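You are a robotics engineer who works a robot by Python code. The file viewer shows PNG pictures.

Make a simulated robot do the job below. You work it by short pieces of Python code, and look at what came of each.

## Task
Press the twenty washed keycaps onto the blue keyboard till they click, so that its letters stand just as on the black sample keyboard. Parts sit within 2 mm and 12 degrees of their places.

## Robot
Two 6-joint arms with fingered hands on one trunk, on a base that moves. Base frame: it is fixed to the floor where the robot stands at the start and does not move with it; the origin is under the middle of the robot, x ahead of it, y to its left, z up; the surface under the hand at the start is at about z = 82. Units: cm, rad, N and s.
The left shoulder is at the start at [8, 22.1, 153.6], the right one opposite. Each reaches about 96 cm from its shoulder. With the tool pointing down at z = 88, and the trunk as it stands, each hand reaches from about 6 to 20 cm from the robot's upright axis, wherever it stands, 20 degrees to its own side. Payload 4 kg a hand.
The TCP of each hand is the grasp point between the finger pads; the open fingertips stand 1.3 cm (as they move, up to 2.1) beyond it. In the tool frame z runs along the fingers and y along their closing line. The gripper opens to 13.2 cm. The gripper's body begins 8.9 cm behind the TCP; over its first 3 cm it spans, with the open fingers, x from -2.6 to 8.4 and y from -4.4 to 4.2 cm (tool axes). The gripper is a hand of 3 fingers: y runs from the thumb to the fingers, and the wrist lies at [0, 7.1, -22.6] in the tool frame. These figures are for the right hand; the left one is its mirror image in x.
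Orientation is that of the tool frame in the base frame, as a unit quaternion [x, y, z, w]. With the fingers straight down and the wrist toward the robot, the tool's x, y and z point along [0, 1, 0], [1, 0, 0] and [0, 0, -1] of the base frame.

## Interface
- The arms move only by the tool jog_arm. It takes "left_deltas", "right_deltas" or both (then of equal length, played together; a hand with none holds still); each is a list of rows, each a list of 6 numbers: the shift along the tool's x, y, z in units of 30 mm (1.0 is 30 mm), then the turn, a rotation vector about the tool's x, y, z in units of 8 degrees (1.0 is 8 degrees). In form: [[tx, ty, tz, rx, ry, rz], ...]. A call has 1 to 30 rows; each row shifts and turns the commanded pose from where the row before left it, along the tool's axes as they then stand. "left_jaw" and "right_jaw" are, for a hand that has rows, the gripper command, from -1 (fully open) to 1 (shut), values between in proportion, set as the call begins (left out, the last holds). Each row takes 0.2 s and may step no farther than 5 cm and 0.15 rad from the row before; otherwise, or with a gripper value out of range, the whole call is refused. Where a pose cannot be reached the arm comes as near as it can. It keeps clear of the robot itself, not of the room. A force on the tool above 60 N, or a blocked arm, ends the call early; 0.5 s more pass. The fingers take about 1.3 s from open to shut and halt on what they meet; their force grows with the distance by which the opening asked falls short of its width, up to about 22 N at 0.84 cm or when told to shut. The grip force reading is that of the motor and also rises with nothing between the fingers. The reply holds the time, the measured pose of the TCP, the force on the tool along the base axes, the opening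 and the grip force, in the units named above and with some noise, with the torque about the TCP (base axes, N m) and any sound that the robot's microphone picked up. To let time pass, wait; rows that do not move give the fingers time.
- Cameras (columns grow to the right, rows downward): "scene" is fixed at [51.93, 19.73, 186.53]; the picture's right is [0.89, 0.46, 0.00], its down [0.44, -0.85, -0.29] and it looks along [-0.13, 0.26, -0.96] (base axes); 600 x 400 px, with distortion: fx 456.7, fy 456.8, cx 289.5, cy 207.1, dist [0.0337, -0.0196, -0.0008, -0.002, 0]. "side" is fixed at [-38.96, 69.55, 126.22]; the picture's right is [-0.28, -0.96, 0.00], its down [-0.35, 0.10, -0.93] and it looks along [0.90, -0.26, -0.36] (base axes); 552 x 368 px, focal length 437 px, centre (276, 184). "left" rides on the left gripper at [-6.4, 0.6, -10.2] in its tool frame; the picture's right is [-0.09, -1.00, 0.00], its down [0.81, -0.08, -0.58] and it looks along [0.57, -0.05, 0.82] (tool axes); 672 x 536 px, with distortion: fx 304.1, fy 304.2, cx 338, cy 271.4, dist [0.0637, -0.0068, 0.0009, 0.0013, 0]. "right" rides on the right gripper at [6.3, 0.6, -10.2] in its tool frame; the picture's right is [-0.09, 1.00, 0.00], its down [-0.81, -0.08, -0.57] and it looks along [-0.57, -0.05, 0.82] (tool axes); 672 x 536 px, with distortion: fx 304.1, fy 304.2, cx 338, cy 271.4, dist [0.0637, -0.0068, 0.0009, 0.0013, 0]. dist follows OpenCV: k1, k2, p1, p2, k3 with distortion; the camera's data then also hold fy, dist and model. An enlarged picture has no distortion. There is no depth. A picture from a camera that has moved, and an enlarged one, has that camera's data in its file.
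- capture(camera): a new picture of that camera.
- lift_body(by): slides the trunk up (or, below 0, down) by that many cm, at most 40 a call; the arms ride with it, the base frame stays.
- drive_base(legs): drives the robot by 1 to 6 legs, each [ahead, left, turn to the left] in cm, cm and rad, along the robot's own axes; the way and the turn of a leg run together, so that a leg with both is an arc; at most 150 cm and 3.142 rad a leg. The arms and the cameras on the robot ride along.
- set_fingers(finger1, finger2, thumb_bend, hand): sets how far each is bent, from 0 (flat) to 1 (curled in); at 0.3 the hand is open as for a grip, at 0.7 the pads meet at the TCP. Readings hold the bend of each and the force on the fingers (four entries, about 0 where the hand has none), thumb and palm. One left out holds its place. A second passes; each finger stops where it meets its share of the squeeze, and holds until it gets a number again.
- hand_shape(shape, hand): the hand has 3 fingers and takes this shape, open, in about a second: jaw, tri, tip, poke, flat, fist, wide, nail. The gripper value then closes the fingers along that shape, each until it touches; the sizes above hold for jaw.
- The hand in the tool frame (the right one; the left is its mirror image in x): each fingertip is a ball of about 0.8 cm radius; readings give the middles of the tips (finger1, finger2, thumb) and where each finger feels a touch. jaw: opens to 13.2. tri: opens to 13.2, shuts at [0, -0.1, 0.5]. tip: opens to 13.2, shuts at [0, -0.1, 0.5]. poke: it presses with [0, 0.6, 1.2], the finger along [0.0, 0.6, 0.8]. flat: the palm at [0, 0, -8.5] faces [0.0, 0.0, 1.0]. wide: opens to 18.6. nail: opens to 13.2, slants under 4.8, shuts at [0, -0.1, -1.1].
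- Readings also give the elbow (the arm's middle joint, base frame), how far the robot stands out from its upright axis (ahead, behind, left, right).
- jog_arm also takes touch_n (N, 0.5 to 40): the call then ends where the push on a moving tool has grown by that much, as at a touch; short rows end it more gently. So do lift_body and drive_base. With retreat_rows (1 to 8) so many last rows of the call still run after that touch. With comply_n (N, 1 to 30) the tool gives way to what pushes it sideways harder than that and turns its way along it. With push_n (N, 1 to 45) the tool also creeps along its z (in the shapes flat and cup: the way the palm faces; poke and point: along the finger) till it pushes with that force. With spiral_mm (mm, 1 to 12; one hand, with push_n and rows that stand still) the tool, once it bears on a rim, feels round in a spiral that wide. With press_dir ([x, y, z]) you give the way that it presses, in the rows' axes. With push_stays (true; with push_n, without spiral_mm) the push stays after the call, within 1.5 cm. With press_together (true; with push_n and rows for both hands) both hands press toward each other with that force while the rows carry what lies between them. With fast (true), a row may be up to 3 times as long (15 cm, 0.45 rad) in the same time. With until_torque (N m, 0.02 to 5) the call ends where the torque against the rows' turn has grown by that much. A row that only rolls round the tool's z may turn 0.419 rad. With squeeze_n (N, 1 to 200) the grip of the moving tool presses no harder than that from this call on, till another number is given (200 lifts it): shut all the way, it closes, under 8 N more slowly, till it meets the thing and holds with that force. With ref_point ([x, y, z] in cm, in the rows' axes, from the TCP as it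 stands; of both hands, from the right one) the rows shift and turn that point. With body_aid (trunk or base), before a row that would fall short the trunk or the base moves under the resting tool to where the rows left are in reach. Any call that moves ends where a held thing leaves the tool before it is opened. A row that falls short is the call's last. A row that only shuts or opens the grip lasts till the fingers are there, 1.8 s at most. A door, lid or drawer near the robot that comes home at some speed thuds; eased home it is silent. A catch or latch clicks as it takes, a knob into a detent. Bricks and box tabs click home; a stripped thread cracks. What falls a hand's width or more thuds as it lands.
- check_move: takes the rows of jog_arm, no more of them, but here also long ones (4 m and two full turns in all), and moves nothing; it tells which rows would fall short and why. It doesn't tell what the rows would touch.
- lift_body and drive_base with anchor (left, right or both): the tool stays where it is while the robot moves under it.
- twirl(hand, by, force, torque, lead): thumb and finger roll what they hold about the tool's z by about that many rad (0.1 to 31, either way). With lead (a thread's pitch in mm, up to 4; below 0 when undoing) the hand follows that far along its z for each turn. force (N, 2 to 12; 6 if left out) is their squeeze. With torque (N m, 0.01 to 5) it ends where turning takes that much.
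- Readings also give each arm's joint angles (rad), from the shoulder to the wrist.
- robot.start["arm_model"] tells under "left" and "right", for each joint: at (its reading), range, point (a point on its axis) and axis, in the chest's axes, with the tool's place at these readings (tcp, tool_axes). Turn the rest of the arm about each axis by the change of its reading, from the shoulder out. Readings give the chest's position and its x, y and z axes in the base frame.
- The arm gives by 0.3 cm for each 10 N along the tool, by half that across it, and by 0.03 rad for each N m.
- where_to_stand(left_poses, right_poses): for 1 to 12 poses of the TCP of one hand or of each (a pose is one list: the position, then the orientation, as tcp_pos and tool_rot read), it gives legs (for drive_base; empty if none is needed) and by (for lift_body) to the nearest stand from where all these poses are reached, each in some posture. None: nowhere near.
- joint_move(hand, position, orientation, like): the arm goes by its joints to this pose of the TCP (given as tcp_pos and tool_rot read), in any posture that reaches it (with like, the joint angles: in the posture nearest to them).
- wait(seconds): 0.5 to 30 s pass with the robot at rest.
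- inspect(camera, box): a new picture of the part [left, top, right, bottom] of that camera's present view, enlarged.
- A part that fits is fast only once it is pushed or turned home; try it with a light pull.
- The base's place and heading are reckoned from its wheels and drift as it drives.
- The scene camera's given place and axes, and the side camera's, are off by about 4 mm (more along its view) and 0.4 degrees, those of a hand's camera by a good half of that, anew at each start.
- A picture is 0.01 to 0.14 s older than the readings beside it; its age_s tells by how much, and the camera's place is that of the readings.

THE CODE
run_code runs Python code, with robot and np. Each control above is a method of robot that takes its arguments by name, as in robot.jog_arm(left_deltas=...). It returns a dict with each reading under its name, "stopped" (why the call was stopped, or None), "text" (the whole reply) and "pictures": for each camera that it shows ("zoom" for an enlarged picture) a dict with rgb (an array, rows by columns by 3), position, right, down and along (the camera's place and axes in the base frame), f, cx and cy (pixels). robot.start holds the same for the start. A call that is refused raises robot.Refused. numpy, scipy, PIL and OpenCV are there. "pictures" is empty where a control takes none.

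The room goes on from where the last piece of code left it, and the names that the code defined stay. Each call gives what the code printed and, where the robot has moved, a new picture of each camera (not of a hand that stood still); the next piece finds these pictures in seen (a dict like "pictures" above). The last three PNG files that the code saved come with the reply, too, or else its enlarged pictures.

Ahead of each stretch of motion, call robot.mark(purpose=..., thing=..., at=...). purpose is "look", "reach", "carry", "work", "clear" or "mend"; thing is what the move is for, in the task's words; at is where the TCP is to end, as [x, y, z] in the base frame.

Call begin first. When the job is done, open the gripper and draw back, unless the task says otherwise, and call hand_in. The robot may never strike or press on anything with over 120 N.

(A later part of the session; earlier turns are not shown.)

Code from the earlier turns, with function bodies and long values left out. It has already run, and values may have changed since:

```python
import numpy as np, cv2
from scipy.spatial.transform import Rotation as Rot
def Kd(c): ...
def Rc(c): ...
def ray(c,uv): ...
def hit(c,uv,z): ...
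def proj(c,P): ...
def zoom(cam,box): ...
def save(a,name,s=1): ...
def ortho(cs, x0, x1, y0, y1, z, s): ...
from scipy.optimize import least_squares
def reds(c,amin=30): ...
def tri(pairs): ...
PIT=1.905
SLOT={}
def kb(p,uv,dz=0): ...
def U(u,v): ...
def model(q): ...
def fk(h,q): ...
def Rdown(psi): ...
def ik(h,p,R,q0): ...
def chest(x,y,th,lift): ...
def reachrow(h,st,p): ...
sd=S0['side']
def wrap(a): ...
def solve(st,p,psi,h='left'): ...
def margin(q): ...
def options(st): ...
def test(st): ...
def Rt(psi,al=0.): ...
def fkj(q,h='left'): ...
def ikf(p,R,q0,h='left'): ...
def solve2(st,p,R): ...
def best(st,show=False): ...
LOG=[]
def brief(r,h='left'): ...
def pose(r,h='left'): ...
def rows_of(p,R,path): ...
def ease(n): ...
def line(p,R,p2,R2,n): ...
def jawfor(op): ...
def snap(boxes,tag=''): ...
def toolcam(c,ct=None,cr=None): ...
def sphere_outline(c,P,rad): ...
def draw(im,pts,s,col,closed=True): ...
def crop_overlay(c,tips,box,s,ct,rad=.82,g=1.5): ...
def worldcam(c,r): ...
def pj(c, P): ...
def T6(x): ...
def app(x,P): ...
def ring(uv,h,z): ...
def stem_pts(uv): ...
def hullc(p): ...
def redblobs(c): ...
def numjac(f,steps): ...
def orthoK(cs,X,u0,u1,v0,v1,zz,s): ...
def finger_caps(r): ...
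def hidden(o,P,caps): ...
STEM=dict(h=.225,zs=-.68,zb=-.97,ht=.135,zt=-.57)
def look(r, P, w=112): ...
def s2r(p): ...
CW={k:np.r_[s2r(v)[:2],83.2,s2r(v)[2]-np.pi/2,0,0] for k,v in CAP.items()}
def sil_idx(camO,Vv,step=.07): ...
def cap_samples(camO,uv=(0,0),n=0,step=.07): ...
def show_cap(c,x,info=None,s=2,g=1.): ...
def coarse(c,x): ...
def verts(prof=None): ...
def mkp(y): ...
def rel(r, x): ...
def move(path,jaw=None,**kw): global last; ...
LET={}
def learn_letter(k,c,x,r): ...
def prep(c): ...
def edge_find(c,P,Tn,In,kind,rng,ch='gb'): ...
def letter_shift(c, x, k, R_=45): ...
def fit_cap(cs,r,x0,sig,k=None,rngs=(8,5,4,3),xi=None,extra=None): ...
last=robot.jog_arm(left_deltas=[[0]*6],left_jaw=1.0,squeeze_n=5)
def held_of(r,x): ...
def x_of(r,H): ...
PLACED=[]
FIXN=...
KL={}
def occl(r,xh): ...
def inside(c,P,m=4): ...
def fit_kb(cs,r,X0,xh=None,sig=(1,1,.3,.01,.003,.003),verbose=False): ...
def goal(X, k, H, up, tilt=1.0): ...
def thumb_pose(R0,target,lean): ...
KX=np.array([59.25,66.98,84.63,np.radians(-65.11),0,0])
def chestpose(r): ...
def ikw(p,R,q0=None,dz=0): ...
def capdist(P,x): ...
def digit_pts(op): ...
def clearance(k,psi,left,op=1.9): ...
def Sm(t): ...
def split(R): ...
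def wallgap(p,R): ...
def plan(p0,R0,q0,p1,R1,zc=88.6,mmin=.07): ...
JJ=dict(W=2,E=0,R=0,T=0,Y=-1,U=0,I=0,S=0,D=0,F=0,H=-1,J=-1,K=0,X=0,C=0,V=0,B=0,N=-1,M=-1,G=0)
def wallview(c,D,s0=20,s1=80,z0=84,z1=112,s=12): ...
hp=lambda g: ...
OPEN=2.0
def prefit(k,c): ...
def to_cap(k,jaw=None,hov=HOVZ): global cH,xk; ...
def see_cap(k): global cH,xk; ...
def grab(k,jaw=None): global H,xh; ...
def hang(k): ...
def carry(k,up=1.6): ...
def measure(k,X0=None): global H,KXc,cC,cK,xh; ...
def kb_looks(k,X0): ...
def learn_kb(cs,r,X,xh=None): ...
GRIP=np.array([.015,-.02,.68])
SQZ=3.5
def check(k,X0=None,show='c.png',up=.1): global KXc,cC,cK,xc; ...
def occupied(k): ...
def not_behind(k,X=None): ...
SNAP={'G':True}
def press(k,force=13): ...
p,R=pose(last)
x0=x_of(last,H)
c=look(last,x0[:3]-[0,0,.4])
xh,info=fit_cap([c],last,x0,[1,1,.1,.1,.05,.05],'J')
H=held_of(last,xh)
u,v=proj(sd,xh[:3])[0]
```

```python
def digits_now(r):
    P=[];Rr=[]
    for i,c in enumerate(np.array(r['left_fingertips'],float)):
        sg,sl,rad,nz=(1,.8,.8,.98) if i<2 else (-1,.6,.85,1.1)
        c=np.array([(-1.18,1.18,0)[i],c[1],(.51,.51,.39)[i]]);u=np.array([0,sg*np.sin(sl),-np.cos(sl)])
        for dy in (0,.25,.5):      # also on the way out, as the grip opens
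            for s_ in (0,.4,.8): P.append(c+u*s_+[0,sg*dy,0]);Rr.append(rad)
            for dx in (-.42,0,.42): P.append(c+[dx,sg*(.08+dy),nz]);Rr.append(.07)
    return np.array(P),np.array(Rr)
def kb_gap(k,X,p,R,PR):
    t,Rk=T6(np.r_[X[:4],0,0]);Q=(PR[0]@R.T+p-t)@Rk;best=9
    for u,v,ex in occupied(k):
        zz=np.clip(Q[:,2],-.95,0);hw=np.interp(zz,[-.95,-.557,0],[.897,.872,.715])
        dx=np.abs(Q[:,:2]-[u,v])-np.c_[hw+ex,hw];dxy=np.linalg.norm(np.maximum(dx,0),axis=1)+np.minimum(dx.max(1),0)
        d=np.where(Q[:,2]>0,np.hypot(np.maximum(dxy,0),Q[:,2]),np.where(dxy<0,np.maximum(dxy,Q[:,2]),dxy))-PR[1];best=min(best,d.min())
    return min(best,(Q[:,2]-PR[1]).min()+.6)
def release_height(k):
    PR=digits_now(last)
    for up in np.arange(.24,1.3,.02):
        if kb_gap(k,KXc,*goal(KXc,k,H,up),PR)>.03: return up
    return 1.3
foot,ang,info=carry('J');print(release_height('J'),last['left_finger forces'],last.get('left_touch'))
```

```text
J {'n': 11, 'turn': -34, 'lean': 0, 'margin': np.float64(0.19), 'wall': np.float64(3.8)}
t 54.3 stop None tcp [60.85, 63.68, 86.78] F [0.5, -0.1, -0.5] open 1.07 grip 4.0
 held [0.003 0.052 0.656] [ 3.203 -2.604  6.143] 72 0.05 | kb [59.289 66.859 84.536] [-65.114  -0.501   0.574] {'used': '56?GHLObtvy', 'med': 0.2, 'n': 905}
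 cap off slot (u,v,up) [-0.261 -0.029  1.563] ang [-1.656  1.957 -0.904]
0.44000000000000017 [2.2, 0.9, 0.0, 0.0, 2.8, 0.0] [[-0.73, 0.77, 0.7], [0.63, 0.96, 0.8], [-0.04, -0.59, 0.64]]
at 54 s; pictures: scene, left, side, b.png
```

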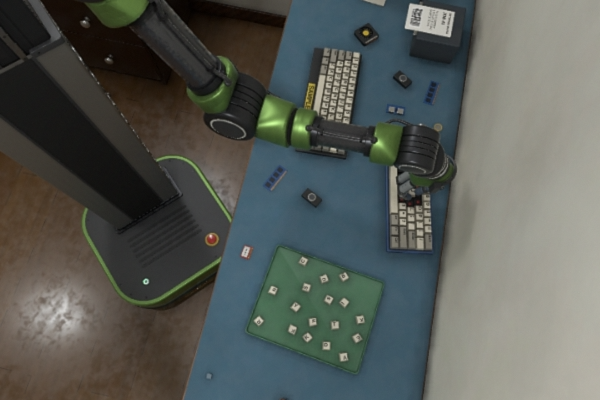

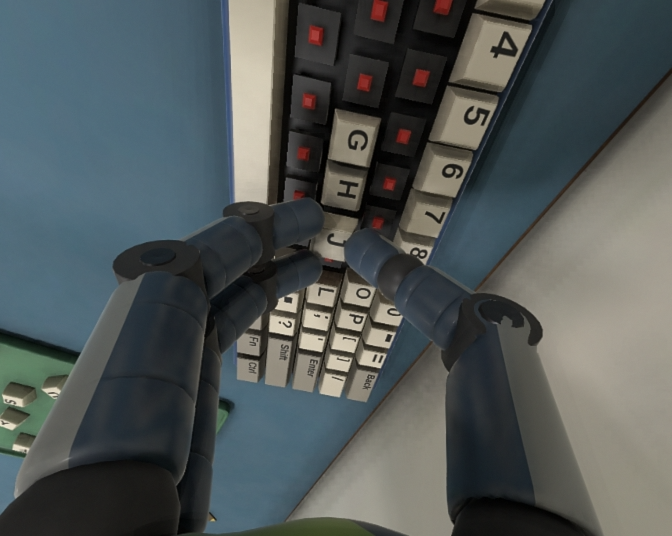

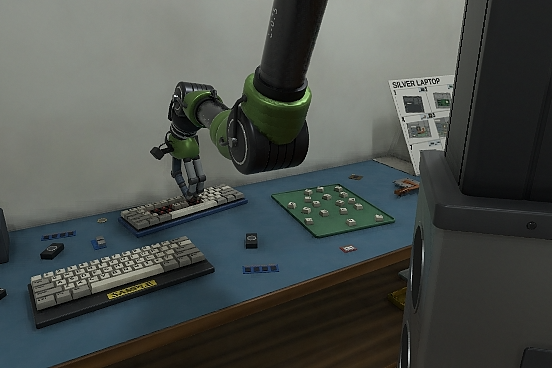

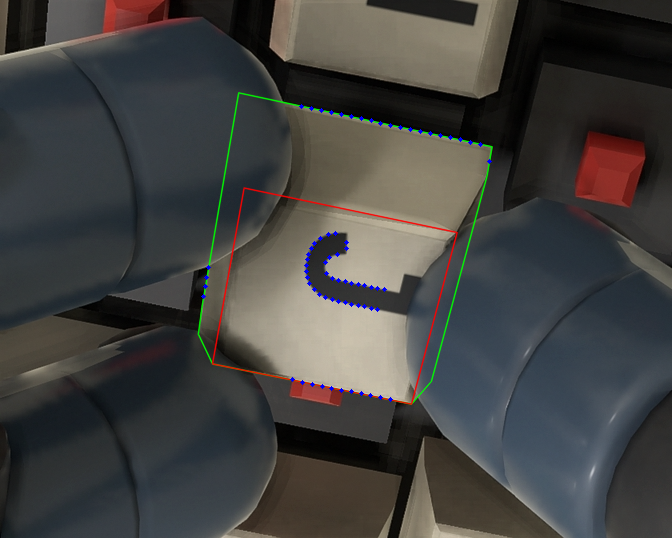

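```python
KSIG={}
def fit_kb(cs,r,X0,xh=None,sig=(1,1,.3,.01,.003,.003),update=True):
    X=np.array(X0,float);X0=X.copy();X0[4:]=0;X0[3]=KX[3];fc=occl(r,xh);sig=np.array(sig)
    rbs=[redblobs(c) for c in cs];c=cs[0];a_=[];b_=[]
    for P,Tn,In in KL.values():
        Pw=app(X,P);m=inside(c,Pw,30)&~hidden(c['position'],Pw,fc);Rk=T6(X)[1]
        a_.append(pj(c,Pw+In@Rk.T*.03)[m]);b_.append(pj(c,Pw-In@Rk.T*.03)[m])
    a_=np.concatenate(a_);b_=np.concatenate(b_);R_=24
    if len(a_)>40:
        d=np.stack(np.meshgrid(np.arange(-R_,R_+1),np.arange(-R_,R_+1)),-1).reshape(-1,2)
        val=lambda q:np.log(c['b'][np.round(q[None,:,1]+d[:,None,1]).astype(int),np.round(q[None,:,0]+d[:,None,0]).astype(int)]+10)
        s_=np.clip(val(a_)-val(b_),-.7,.7).mean(1);j=np.argmax(s_);mid=hit(c,a_.mean(0),X[2])[0]
        X[:2]+=(hit(c,a_.mean(0)+d[j],X[2])[0]-mid)[:2]
    for rng in (7,5,4,3):
        Rk=T6(X)[1];D=[];S=[];used=set()
        for c,rb in zip(cs,rbs):
            dep=lambda P:float((np.mean(P,0)-c['position'])@c['along'])/c['f']
            for nm,(P,Tn,In) in KL.items():
                Pw=app(X,P);m=inside(c,Pw,10)&~hidden(c['position'],Pw,fc)
                if m.sum()<10: continue
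                e,nq,ok,b,off=edge_find(c,Pw[m],Tn[m]@Rk.T,In[m]@Rk.T,None,rng,'b');ok&=b>6
                if ok.sum()>max(10,.6*m.sum()):
                    D.append((c,P[m][ok],e[ok],nq[ok],dep(Pw)/KSIG.get(nm,.025 if nm in SLOT else .012)/np.sqrt(len(P)/2),nm,dep(Pw)));used.add(nm)
            for k in SLOT:
                if k in PLACED or len(rb)==0: continue
                Pw=app(X,stem_pts(SLOT[k]))
                if not inside(c,Pw).all() or hidden(c['position'],Pw,fc).any() or not not_behind('',X)(c,Pw,None).all(): continue
                cc,ar=hullc(pj(c,Pw));j=np.argmin(np.linalg.norm(rb[:,:2]-cc,axis=1))
                if np.linalg.norm(rb[j,:2]-cc)<rng*3 and .9<rb[j,2]/ar<1.13: S.append((c,k,rb[j,:2],dep(Pw)/.007));used.add(k.lower())
        raw=lambda x:[((pj(d[0],app(x,d[1]))-d[2])*d[3]).sum(1) for d in D]
        for it in range(2):
            ws=[1/np.sqrt(1+(e/(rng/2.5))**2) for e in raw(X)]
            def f(x): return np.concatenate([e*w*d[4] for e,w,d in zip(raw(x),ws,D)]+[(hullc(pj(c,app(x,stem_pts(SLOT[k]))))[0]-o)*w for c,k,o,w in S]+[(x-X0)/sig])
            J=numjac(f,[.005]*3+[.0005]*3)(X);X=X-np.linalg.lstsq(J,f(X),rcond=None)[0]
    med=float(np.median(np.abs(np.concatenate(raw(X)))))
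    if update and med<.8:
        for nm in used&set(KL):
            Dn=[d for d in D if d[5]==nm];P0=KL[nm][0];cen=P0.mean(0)
            if max(len(d[1]) for d in Dn)<.8*len(P0): continue
            mv=lambda P,y:(P-cen)@Rot.from_euler('z',y[2]).as_matrix().T+cen+[y[0],y[1],0]
            g=lambda y:np.r_[np.concatenate([((pj(d[0],app(X,mv(d[1],y)))-d[2])*d[3]).sum(1) for d in Dn]),y/[.03,.03,.03]]
            y=least_squares(g,np.zeros(3),loss='soft_l1',diff_step=1e-3,jac=numjac(g,[.002]*3)).x
            first=nm in SLOT and nm not in KSIG;y=y*(.9 if first else .25 if len(S)>=4 else 0.)
            KL[nm]=(mv(P0,y),KL[nm][1],KL[nm][2]);KSIG[nm]=.014
    return X,dict(used=''.join(sorted(used)),med=round(med,2))
foot,ang,info=measure('J',KXc)
def lower(k,up,n=3):
    p,R=pose(last);p1,R1=goal(KXc,k,H,up)
    path=[(np.r_[(p+(p1-p)*min(1,t*1.6))[:2],p[2]+(p1[2]-p[2])*t],RR) for (q,RR),t in zip(line(p,R,p1,R1,n),ease(n))]
    move(path,touch_n=3)
    out=measure(k,KXc);print('  ',last['left_finger forces']);save(show_cap(cC,xh,out[2],s=1,g=1.1),'b.png');return out
foot,ang,info=lower('J',.75)
```

```text
held [0.002 0.052 0.655] [ 3.181 -2.607  6.133] 72 0.06 | kb [59.297 66.879 84.596] [-65.154  -0.201   0.024] {'used': '56?GHLObtvy', 'med': 0.85}
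 cap off slot (u,v,up) [-0.251 -0.048  1.523] ang [-1.126  1.664 -0.848]
t 55.4 stop None tcp [61.08, 63.34, 86.04] F [0.7, -0.5, 0.6] open 1.07 grip 3.7
 held [0.003 0.052 0.659] [ 3.222 -2.579  6.212] 73 0.06 | kb [59.493 66.915 84.637] [-65.151  -0.04   -0.003] {'used': '6?GHLObtvy', 'med': 0.85}
 cap off slot (u,v,up) [ 0.137 -0.152  0.746] ang [-0.138  0.195 -0.049]
   [2.0, 1.0, 0.1, 0.0, 2.7, 0.0]
at 55 s; pictures: scene, left, side, b.png
```

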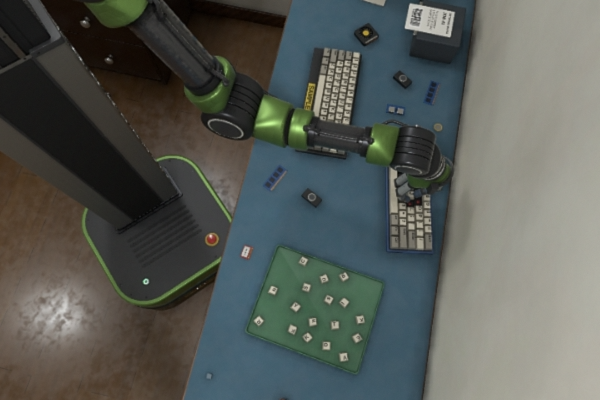

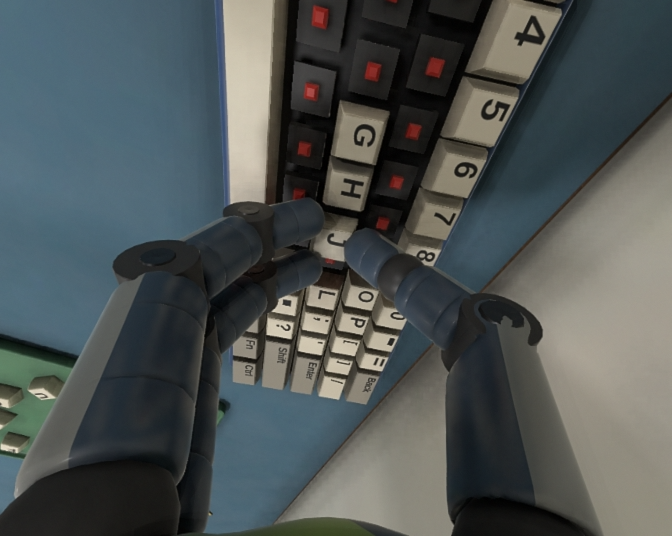

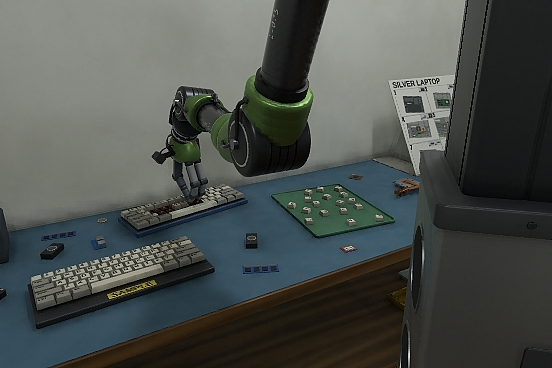

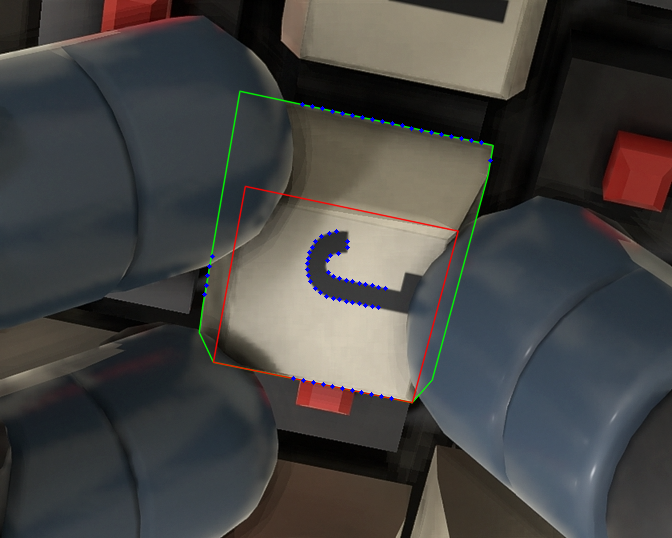

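```python
import inspect as _i
def nudge(k,foot,up,gain=1.):
    p,R=pose(last);t,Rk=T6(KXc);d=Rk@np.r_[-foot[:2]*gain,0];dz=np.array([0,0,up-foot[2]])
    move([(p+d+dz*.4,R),(p+d+dz,R)],touch_n=3)
    out=measure(k,KXc);print('  ',last['left_finger forces']);save(show_cap(cC,xh,out[2],s=1,g=1.1),'b.png');return out
foot,ang,info=nudge('J',foot,.52)
def show_kb(c,X):
    im=np.ascontiguousarray(cv2.resize(c['rgb'],None,fx=2,fy=2,interpolation=cv2.INTER_CUBIC))
    for P,_,_ in KL.values():
        for e in pj(c,app(X,P)): cv2.circle(im,tuple(int(v) for v in np.round((e+.5)*2-.5)),1,(255,0,0),-1)
    for k in SLOT:
        if k not in PLACED: draw(im,pj(c,app(X,ring(SLOT[k],STEM['h'],STEM['zs']))),2,(0,255,255))
    return im
save(show_kb(cK[0],KXc),'c.png')
```

```text
t 56.2 stop None tcp [61.14, 63.61, 85.73] F [0.4, -0.1, -0.4] open 1.07 grip 3.4
 held [0.006 0.052 0.665] [ 3.195 -2.482  6.191] 56 0.08 | kb [59.429 66.91  84.577] [-65.206  -0.086   0.021] {'used': '056?GHLObty', 'med': 0.57}
 cap off slot (u,v,up) [-0.056  0.079  0.488] ang [-0.184  0.143  0.029]
   [2.1, 1.0, 0.0, 0.1, 2.8, 0.0]
at 56 s; pictures: scene, side, b.png, c.png
```

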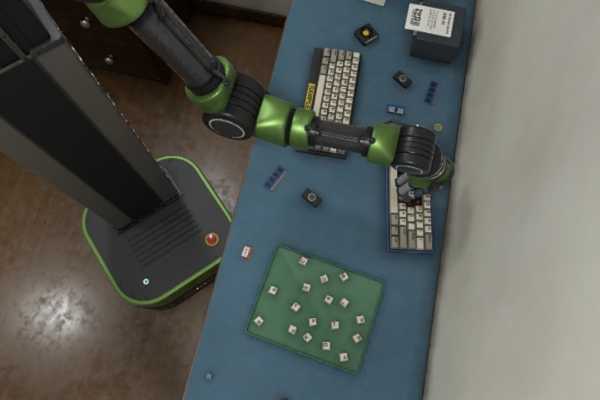

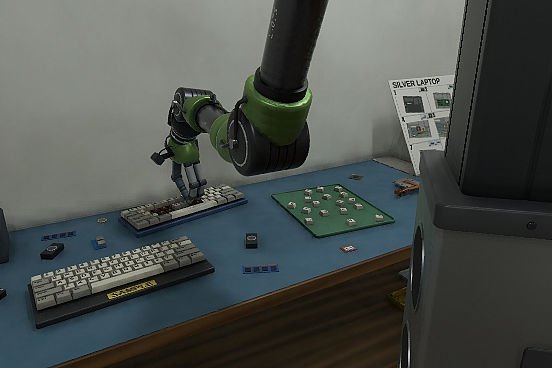

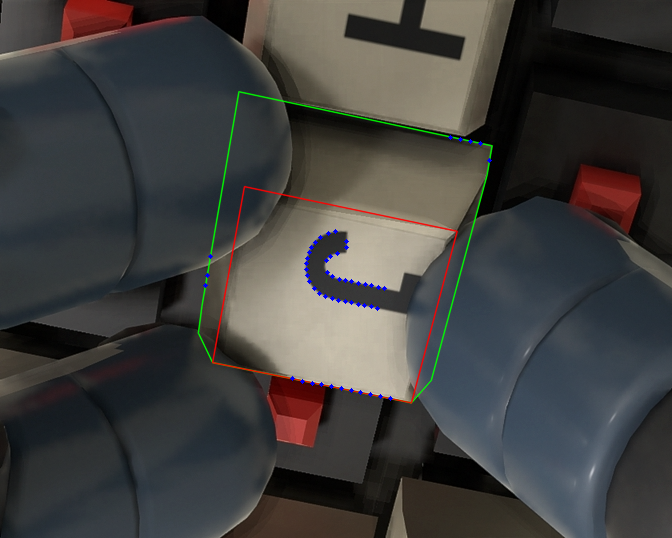

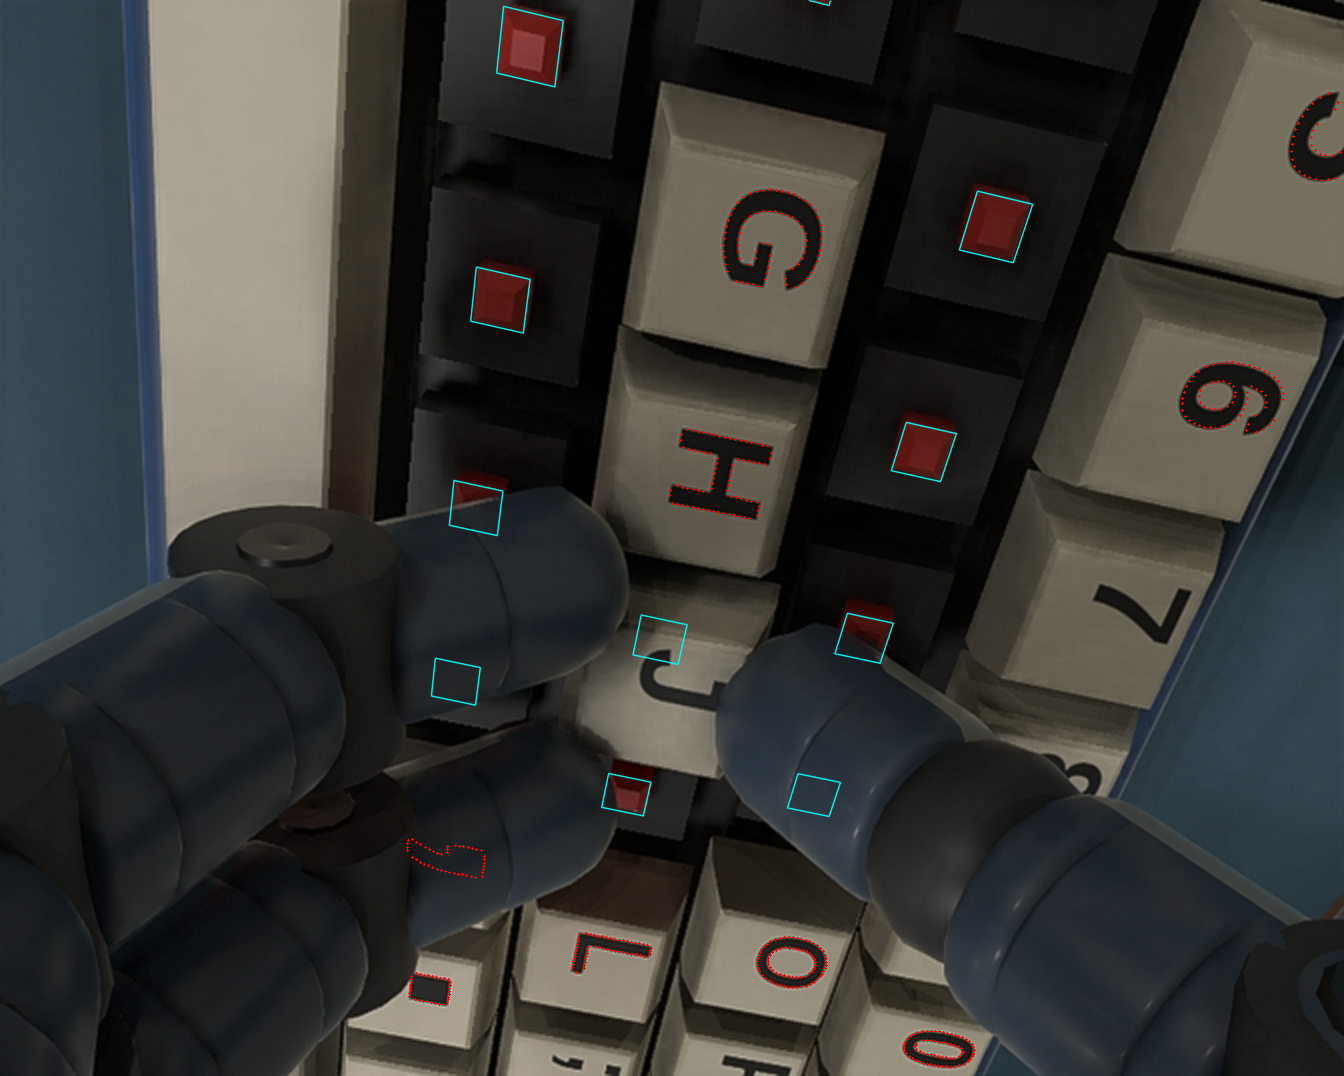

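```python
def release(k):
    p,R=pose(last);zt=KXc[2]+2.15;dz=max(zt-p[2],.35)
    move([(p,R),(p,R),(p+[0,0,dz*.4],R),(p+[0,0,dz],R)],jaw=jawfor(OPEN))
    top,ang=check(k);print(' learnt',learn_kb(cK,last,KXc,xc))
    return abs(top[0])<.11 and abs(top[1])<.11 and top[2]<.22 and np.abs(ang).max()<7
ok=release('J');print(ok)
if ok: print(press('J'))
```

```text
t 58.1 stop None tcp [61.1, 63.37, 86.8] F [0.1, 0.1, -0.4] open 1.94 grip 0.0
 kb [59.437 66.719 84.696] [-65.125  -0.07    0.005] {'used': '.056?GHLObtuvy', 'med': 0.34}
 cap J top off (u,v,up) [ 0.015 -0.01   0.116] ang [-0.189  0.89  -1.492] 115 0.06 0.70000005
 learnt ['7', 'P']
True
t 61.1 stop stopped in row 12 (left hand): the force on the tool changed by as much as was asked; the commanded pose now lies on the row's line, as far along as the tool got tcp [59.55, 62.79, 86.47] F [-1.9, 0.5, 6.7] open 1.91 grip 0.0
   >> ['heard: snap', "stopped in row 12 (left hand): the force on the tool changed by as much as was asked; the commanded pose now lies on the row's line, as far along as the tool got"]
 kb [59.322 66.895 84.643] [-65.036  -0.184   0.111] {'used': ',.567?GHLPbmntuvy', 'med': 0.36}
 cap J top off (u,v,up) [-0.003  0.011  0.009] ang [-0.219  0.933 -1.159] 28 0.04 0.17199084
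 pressed J True [0.0, 0.0, 0.0, 0.0, 5.8, 0.0] [None, None, [0.07, -1.86, 1.45]]
 learnt []
True
at 61 s; pictures: scene, left, side, c.png, d.png
```

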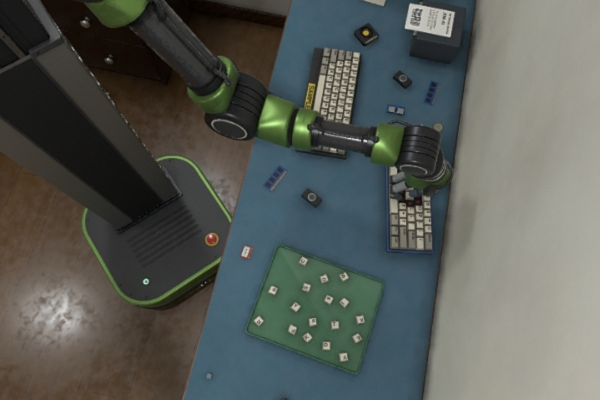

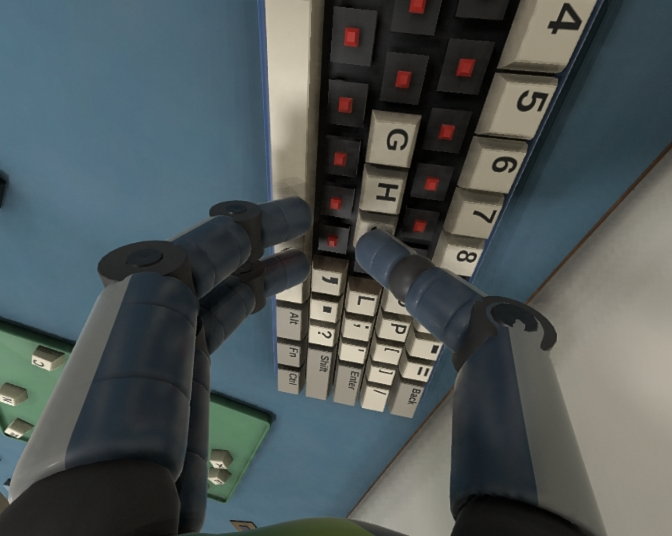

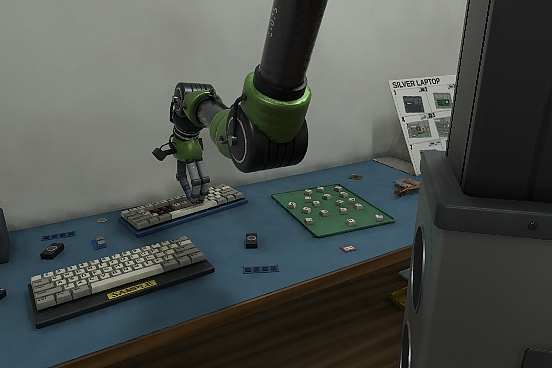

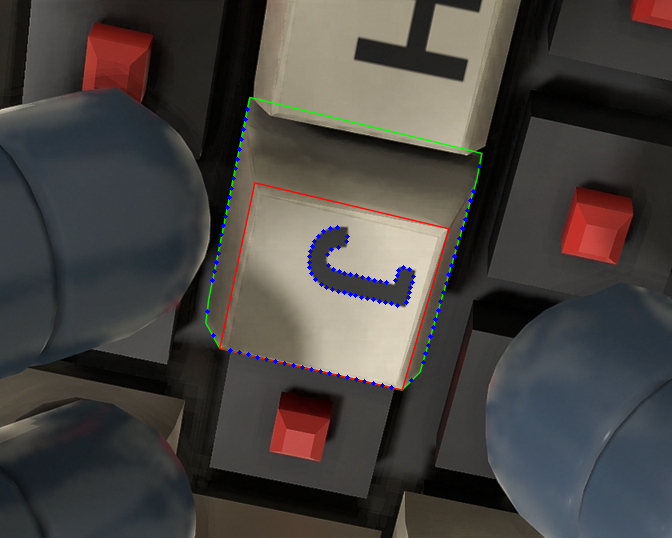

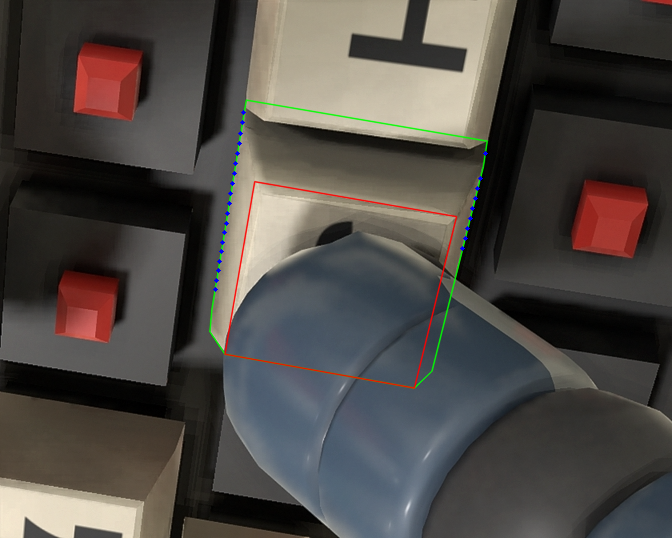

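```python
def grab(k,jaw=None):
    global H,xh
    j=JJ[k];p,R=pose(last);R1=Rdown(xk[3]+j*np.pi/2);p1=xk[:3]-R1@GRIP
    path=[(np.r_[(p+(p1-p)*min(1,t*1.5))[:2],p[2]+(p1[2]-p[2])*t],RR) for (q,RR),t in zip(line(p,R,p1,R1,4),ease(4))]
    move(path,jaw=jaw,touch_n=4);assert last['stopped'] is None
    c=look(last,xk[:3]-[0,0,.4]);x,info=fit_cap([c],last,xk,[1,1,.1,.1,.005,.005],k);h=held_of(last,x);err=h[0]-GRIP
    print(' around',err,info['n'],round(info['med'],2),last['left_finger forces']);assert np.abs(err).max()<.35 and info['n']>50
    if abs(err[0])>.085 or abs(err[1])>.17 or err[2]>.055 or err[2]<-.08:
        p,R=pose(last);move([(p+R@err*[.7,.7,.85],R)])
        c=look(last,x[:3]-[0,0,.4]);x,info=fit_cap([c],last,x,[1,1,.1,.1,.005,.005],k);print(' around',held_of(last,x)[0]-GRIP)
    move([pose(last)],jaw=1.0,squeeze_n=SQZ)
    c=look(last,x[:3]-[0,0,.4]);xh,info=fit_cap([c],last,x,[1,1,.1,.1,.05,.05],k);H=held_of(last,xh)
    print(' gripped',H[0],hang(k),info['n'],round(info['med'],2),last['left_finger forces'],last.get('left_touch'))
    save(show_cap(c,xh,info,s=1,g=1.3),'a.png')
    ff=last['left_finger forces'];assert min(ff[0],ff[1])>.4 and ff[4]>1.2 and np.abs(hang(k)).max()<7 and H[0][2]<.765
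left=[k for k in SLOT if k not in PLACED];JJ['W']=0
for k in left:
    c_=clearance(k,CW[k][3]+JJ[k]*np.pi/2,left,2.0)
    if c_: print(k,{a:float(b) for a,b in c_.items()})
to_cap('F')
```

```text
W {'I': -0.11}
D {'V': 0.19}
F {'K': 0.08}
K {'M': -0.39}
M {'K': 0.17}
F {'n': 12, 'turn': -22, 'lean': 0, 'margin': np.float64(0.1), 'wall': np.float64(5.0)}
t 64.1 stop None tcp [50.64, 23.45, 86.37] F [0.4, 0.7, -0.4] open 2.04 grip 0.1
 cap [50.647 23.463 83.214 -3.101  0.002 -0.001] vs map [-0.056 -0.033 -0.051 -0.012  0.002 -0.001] 86 0.18 letter pts 67
at 64 s; pictures: scene, left, side, a.png
```

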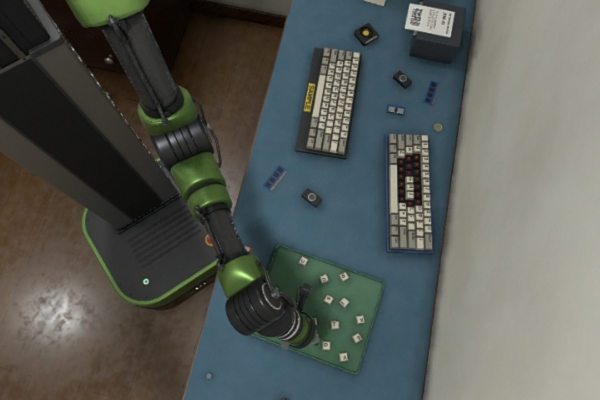

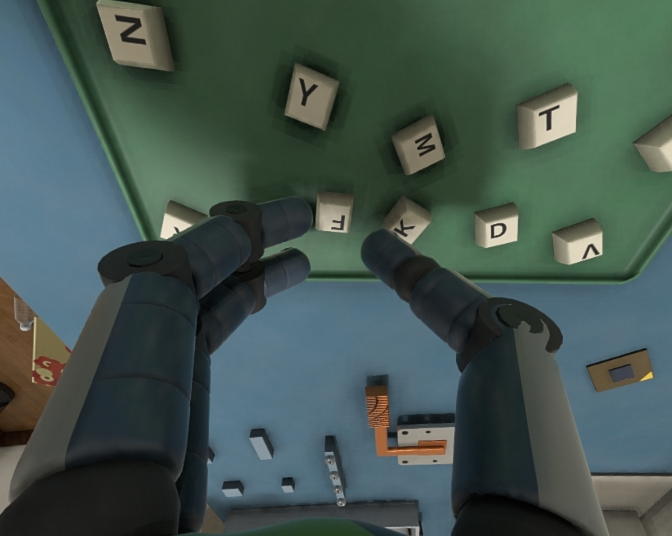

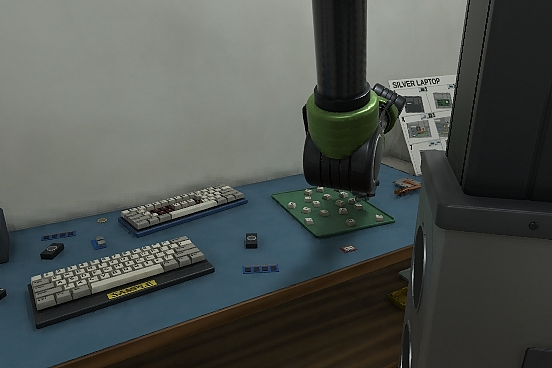

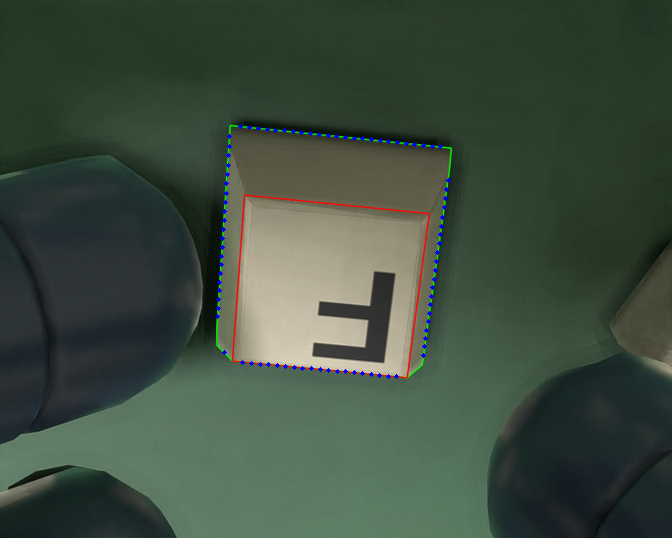

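```python
grab('F',jaw=jawfor(1.65))
foot,ang,info=carry('F');print(release_height('F'),last['left_finger forces'],last.get('left_touch'))
```

```text
t 66.1 stop None tcp [50.62, 23.56, 83.99] F [0.7, -0.9, -0.1] open 1.8 grip 0.0
 around [-0.068  0.049 -0.01 ] 122 0.16 [0.1, 0.1, 0.0, 0.0, 0.0, 0.0]
t 67.2 stop None tcp [50.66, 23.57, 83.98] F [-0.4, -0.4, 1.6] open 0.98 grip 3.2
 gripped [ 0.012 -0.012  0.662] [ 0.872 -0.957  3.111] 77 0.11 [1.9, 1.2, 0.1, 0.0, 2.8, 0.0] [[-0.83, 0.85, 0.78], [0.66, 0.91, 0.8], [-0.01, -0.5, 0.64]]
F {'n': 18, 'turn': 116, 'lean': 0, 'margin': np.float64(0.26), 'wall': np.float64(4.4)}
t 71.5 stop None tcp [58.43, 68.63, 86.84] F [-0.2, -0.3, -0.4] open 0.98 grip 3.7
 held [0.009 0.006 0.71 ] [ 2.75  -2.469  7.405] 76 0.11 | kb [59.236 66.888 84.57 ] [-65.086  -0.047   0.131] {'used': '45AJZbckmnsvx', 'med': 0.21}
 cap off slot (u,v,up) [-0.017  0.004  1.563] ang [-1.676  1.648 -4.557]
0.8600000000000005 [2.1, 0.5, 0.1, 0.0, 2.5, 0.0] [[-0.78, 0.72, 0.69], [0.58, 0.86, 0.68], [-0.13, -0.62, 0.53]]
at 71 s; pictures: scene, left, side, a.png, b.png
```

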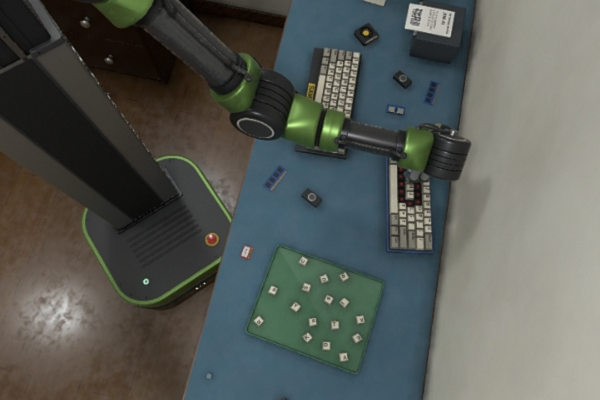

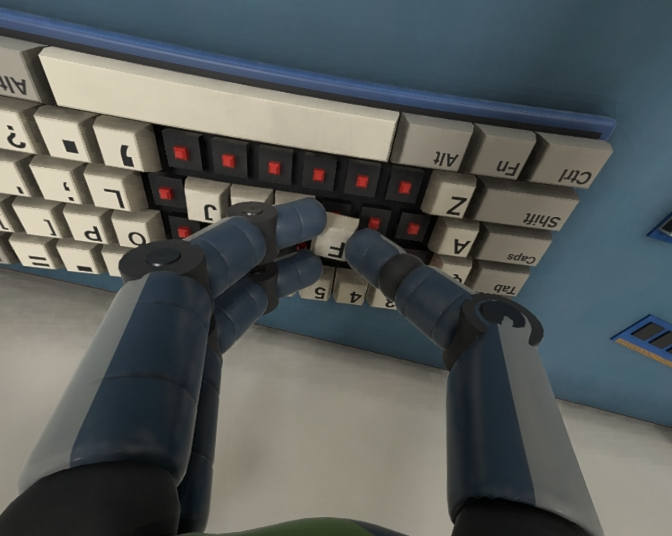

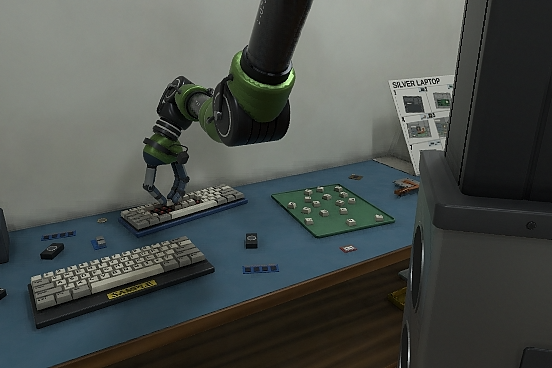

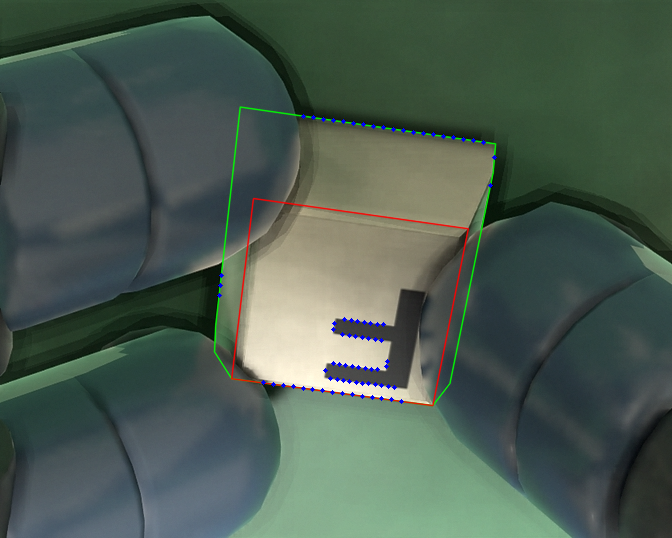

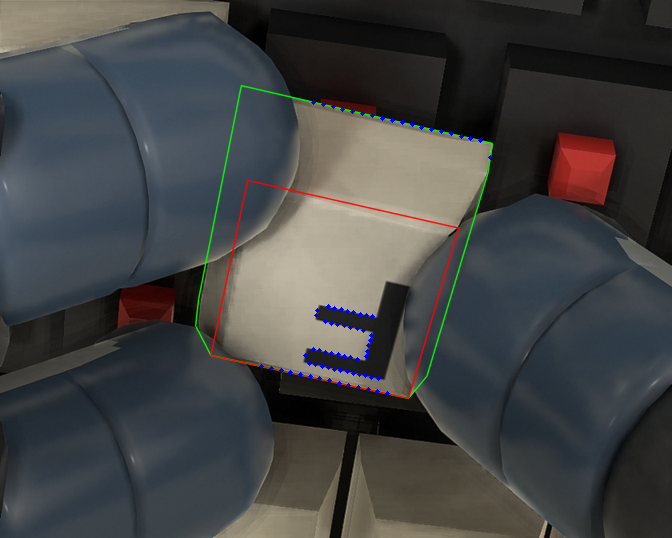

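```python
def setdown(k,foot,tol=.065):
    up=release_height(k);print(' release height',round(up,2))
    foot,ang,info=lower(k,up+.1)
    for i in range(3):
        if last['stopped'] is None and np.abs(ang).max()>3.5: foot,ang,info=lower(k,up+.03,2);continue
        if np.abs(foot[:2]).max()<=tol and (foot[2]<up+.17 or last['stopped']): return True
        foot,ang,info=nudge(k,foot,min(foot[2],up+.02) if foot[2]>up else up+.02,gain=.7)
    return np.abs(foot[:2]).max()<=tol+.015
print(setdown('F',foot))
u,v=proj(sd,xh[:3])[0];save(zoom('side',[u-30,v-25,u+30,v+15])['rgb'],'c.png',2)
```

```text
release height 0.86
t 73.3 stop None tcp [58.61, 68.74, 86.35] F [1.1, -0.2, -0.5] open 0.98 grip 3.6
 held [0.008 0.008 0.711] [ 3.127 -2.415  7.306] 76 0.11 | kb [59.396 67.014 84.63 ] [-65.083   0.095   0.033] {'used': '45AJZbcikmnsvx', 'med': 0.19}
 cap off slot (u,v,up) [0.033 0.052 1.008] ang [-0.212  0.631  0.306]
   [2.1, 0.6, 0.1, 0.0, 2.5, 0.0]
True
at 73 s; pictures: scene, left, side, b.png, c.png
```

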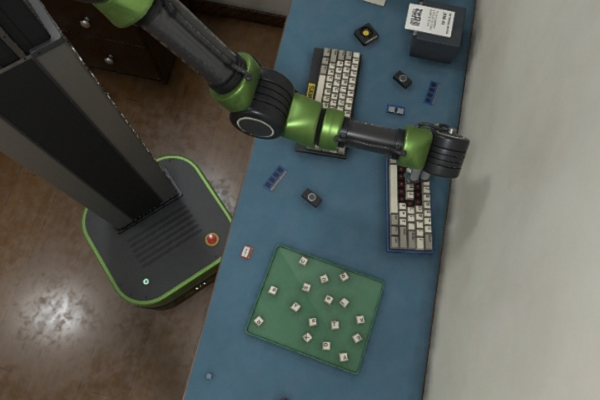

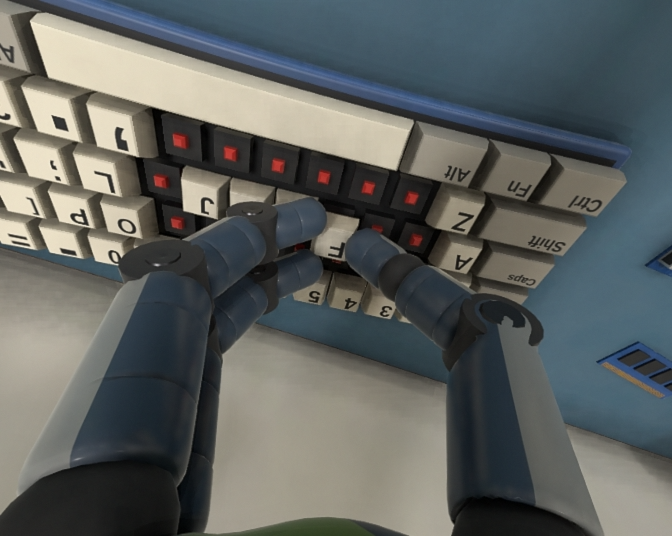

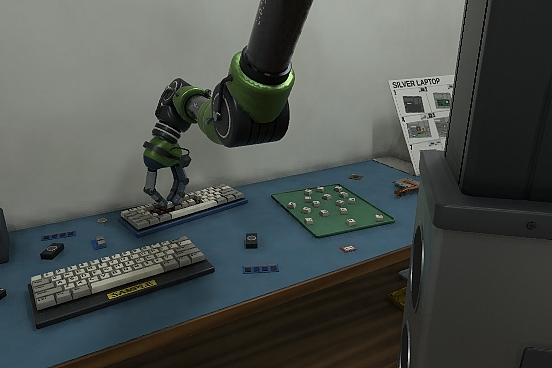

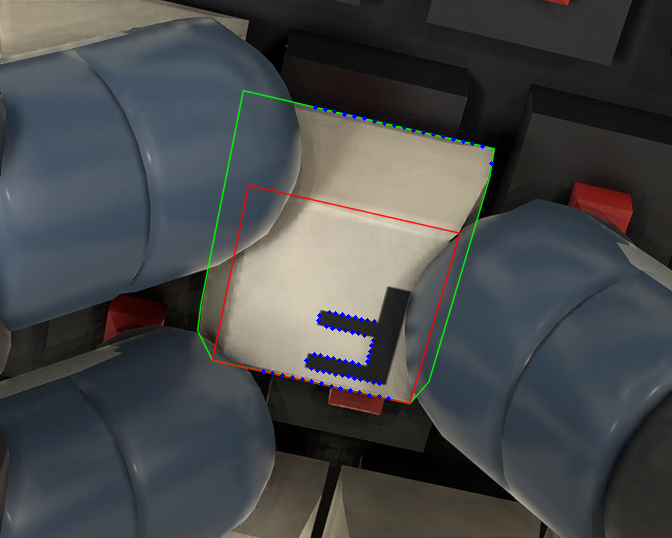

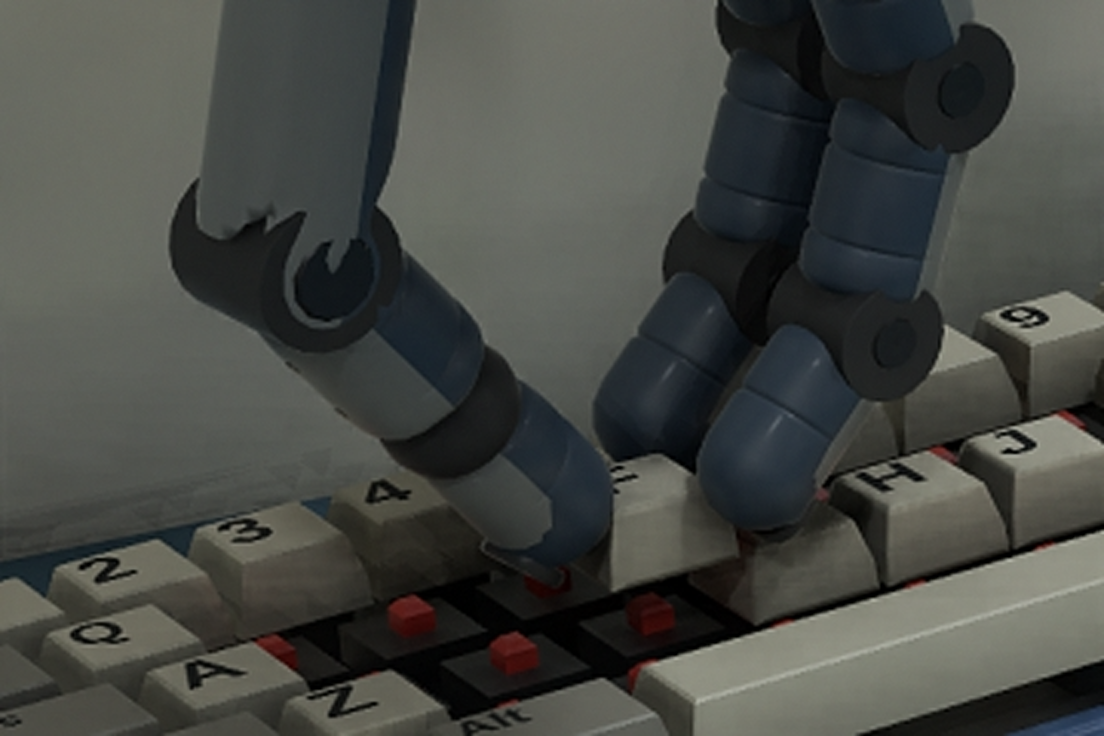

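```python
foot=np.array([.033,.052,1.008])
foot,ang,info=nudge('F',foot,.85,gain=.7)
if np.abs(foot[:2]).max()<.075:
    ok=release('F');print(ok)
    if ok: print(press('F'))
```

```text
t 74.1 stop None tcp [58.43, 68.53, 86.23] F [-0.7, 0.5, 0.0] open 0.98 grip 3.1
 held [0.008 0.008 0.711] [ 3.271 -2.372  7.251] 76 0.1 | kb [59.275 66.906 84.653] [-65.084   0.114   0.059] {'used': '45AJZbcimnvx', 'med': 0.16}
 cap off slot (u,v,up) [ 0.098 -0.045  0.865] ang [-0.206  0.756  0.366]
   [2.0, 0.5, 0.0, 0.1, 2.5, 0.0]
at 74 s; pictures: scene, side, b.png
```

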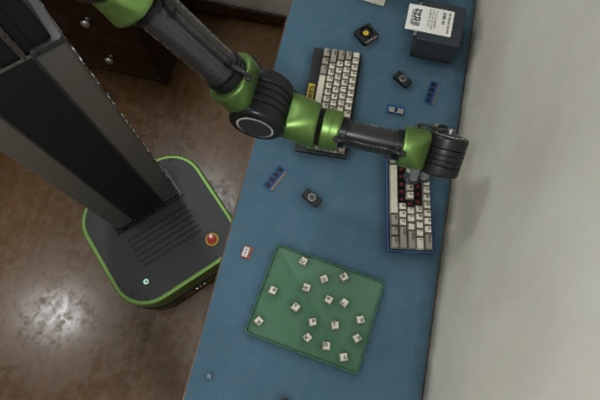

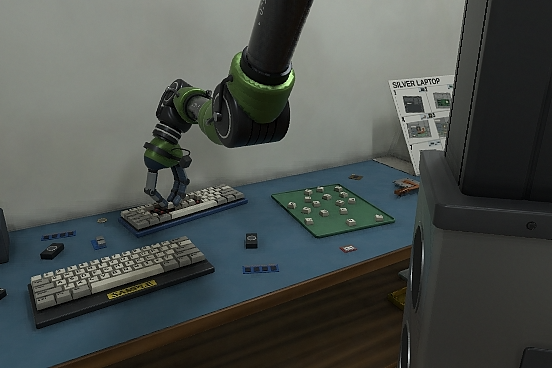

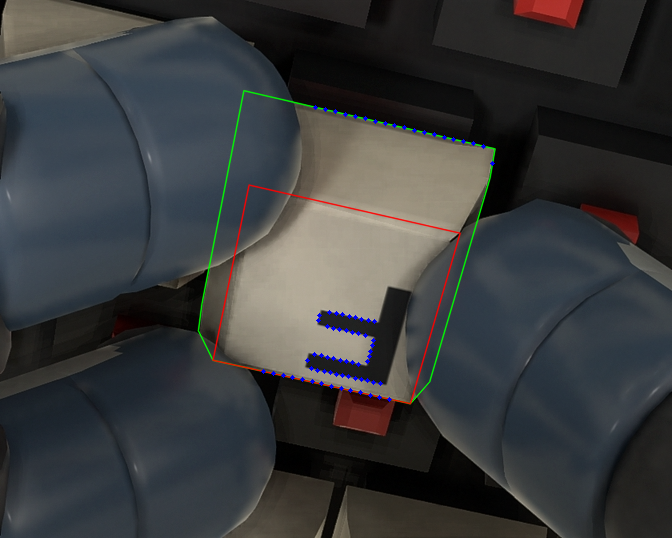

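```python
foot,ang,info=measure('F',KXc)
last=robot.wait(seconds=.5);brief(last);print(last['chest position'],last['left_joint angles'])
foot,ang,info=measure('F',KXc)
for l in LOG[-4:]: print(l['clock'],l['chest position'],l['left_joint angles'])
save(show_cap(cC,xh,info,s=1,g=1.1),'b.png')
```

```text
held [0.008 0.008 0.71 ] [ 3.339 -2.351  7.219] 76 0.09 | kb [59.275 66.905 84.654] [-65.084   0.11    0.044] {'used': '45AJZbcimnvx', 'med': 0.14}
 cap off slot (u,v,up) [ 0.097 -0.044  0.864] ang [-0.175  0.83   0.399]
t 74.6 stop None tcp [58.43, 68.53, 86.22] F [-0.3, -0.7, 0.3] open 0.98 grip 4.0
[-9.49, 34.68, 144.23] [0.724, 0.471, 0.0, 1.117, -0.634, -1.756, -1.288]
 held [0.008 0.008 0.711] [ 3.345 -2.368  7.213] 76 0.1 | kb [59.28  66.908 84.659] [-65.045   0.117   0.045] {'used': '45AJZbcimnvx', 'med': 0.15}
 cap off slot (u,v,up) [ 0.097 -0.049  0.849] ang [-0.192  0.824  0.398]
67.2 [-9.63, 34.56, 144.03] [-0.152, 0.183, 0.0, 1.463, -0.468, -1.112, -2.358]
71.5 [-9.5, 34.65, 144.23] [0.717, 0.48, 0.0, 1.121, -0.667, -1.742, -1.375]
73.3 [-9.49, 34.68, 144.23] [0.726, 0.475, 0.0, 1.117, -0.634, -1.758, -1.292]
74.1 [-9.49, 34.68, 144.23] [0.724, 0.471, 0.0, 1.117, -0.634, -1.756, -1.288]
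at 75 s; pictures: scene, side, b.png
```

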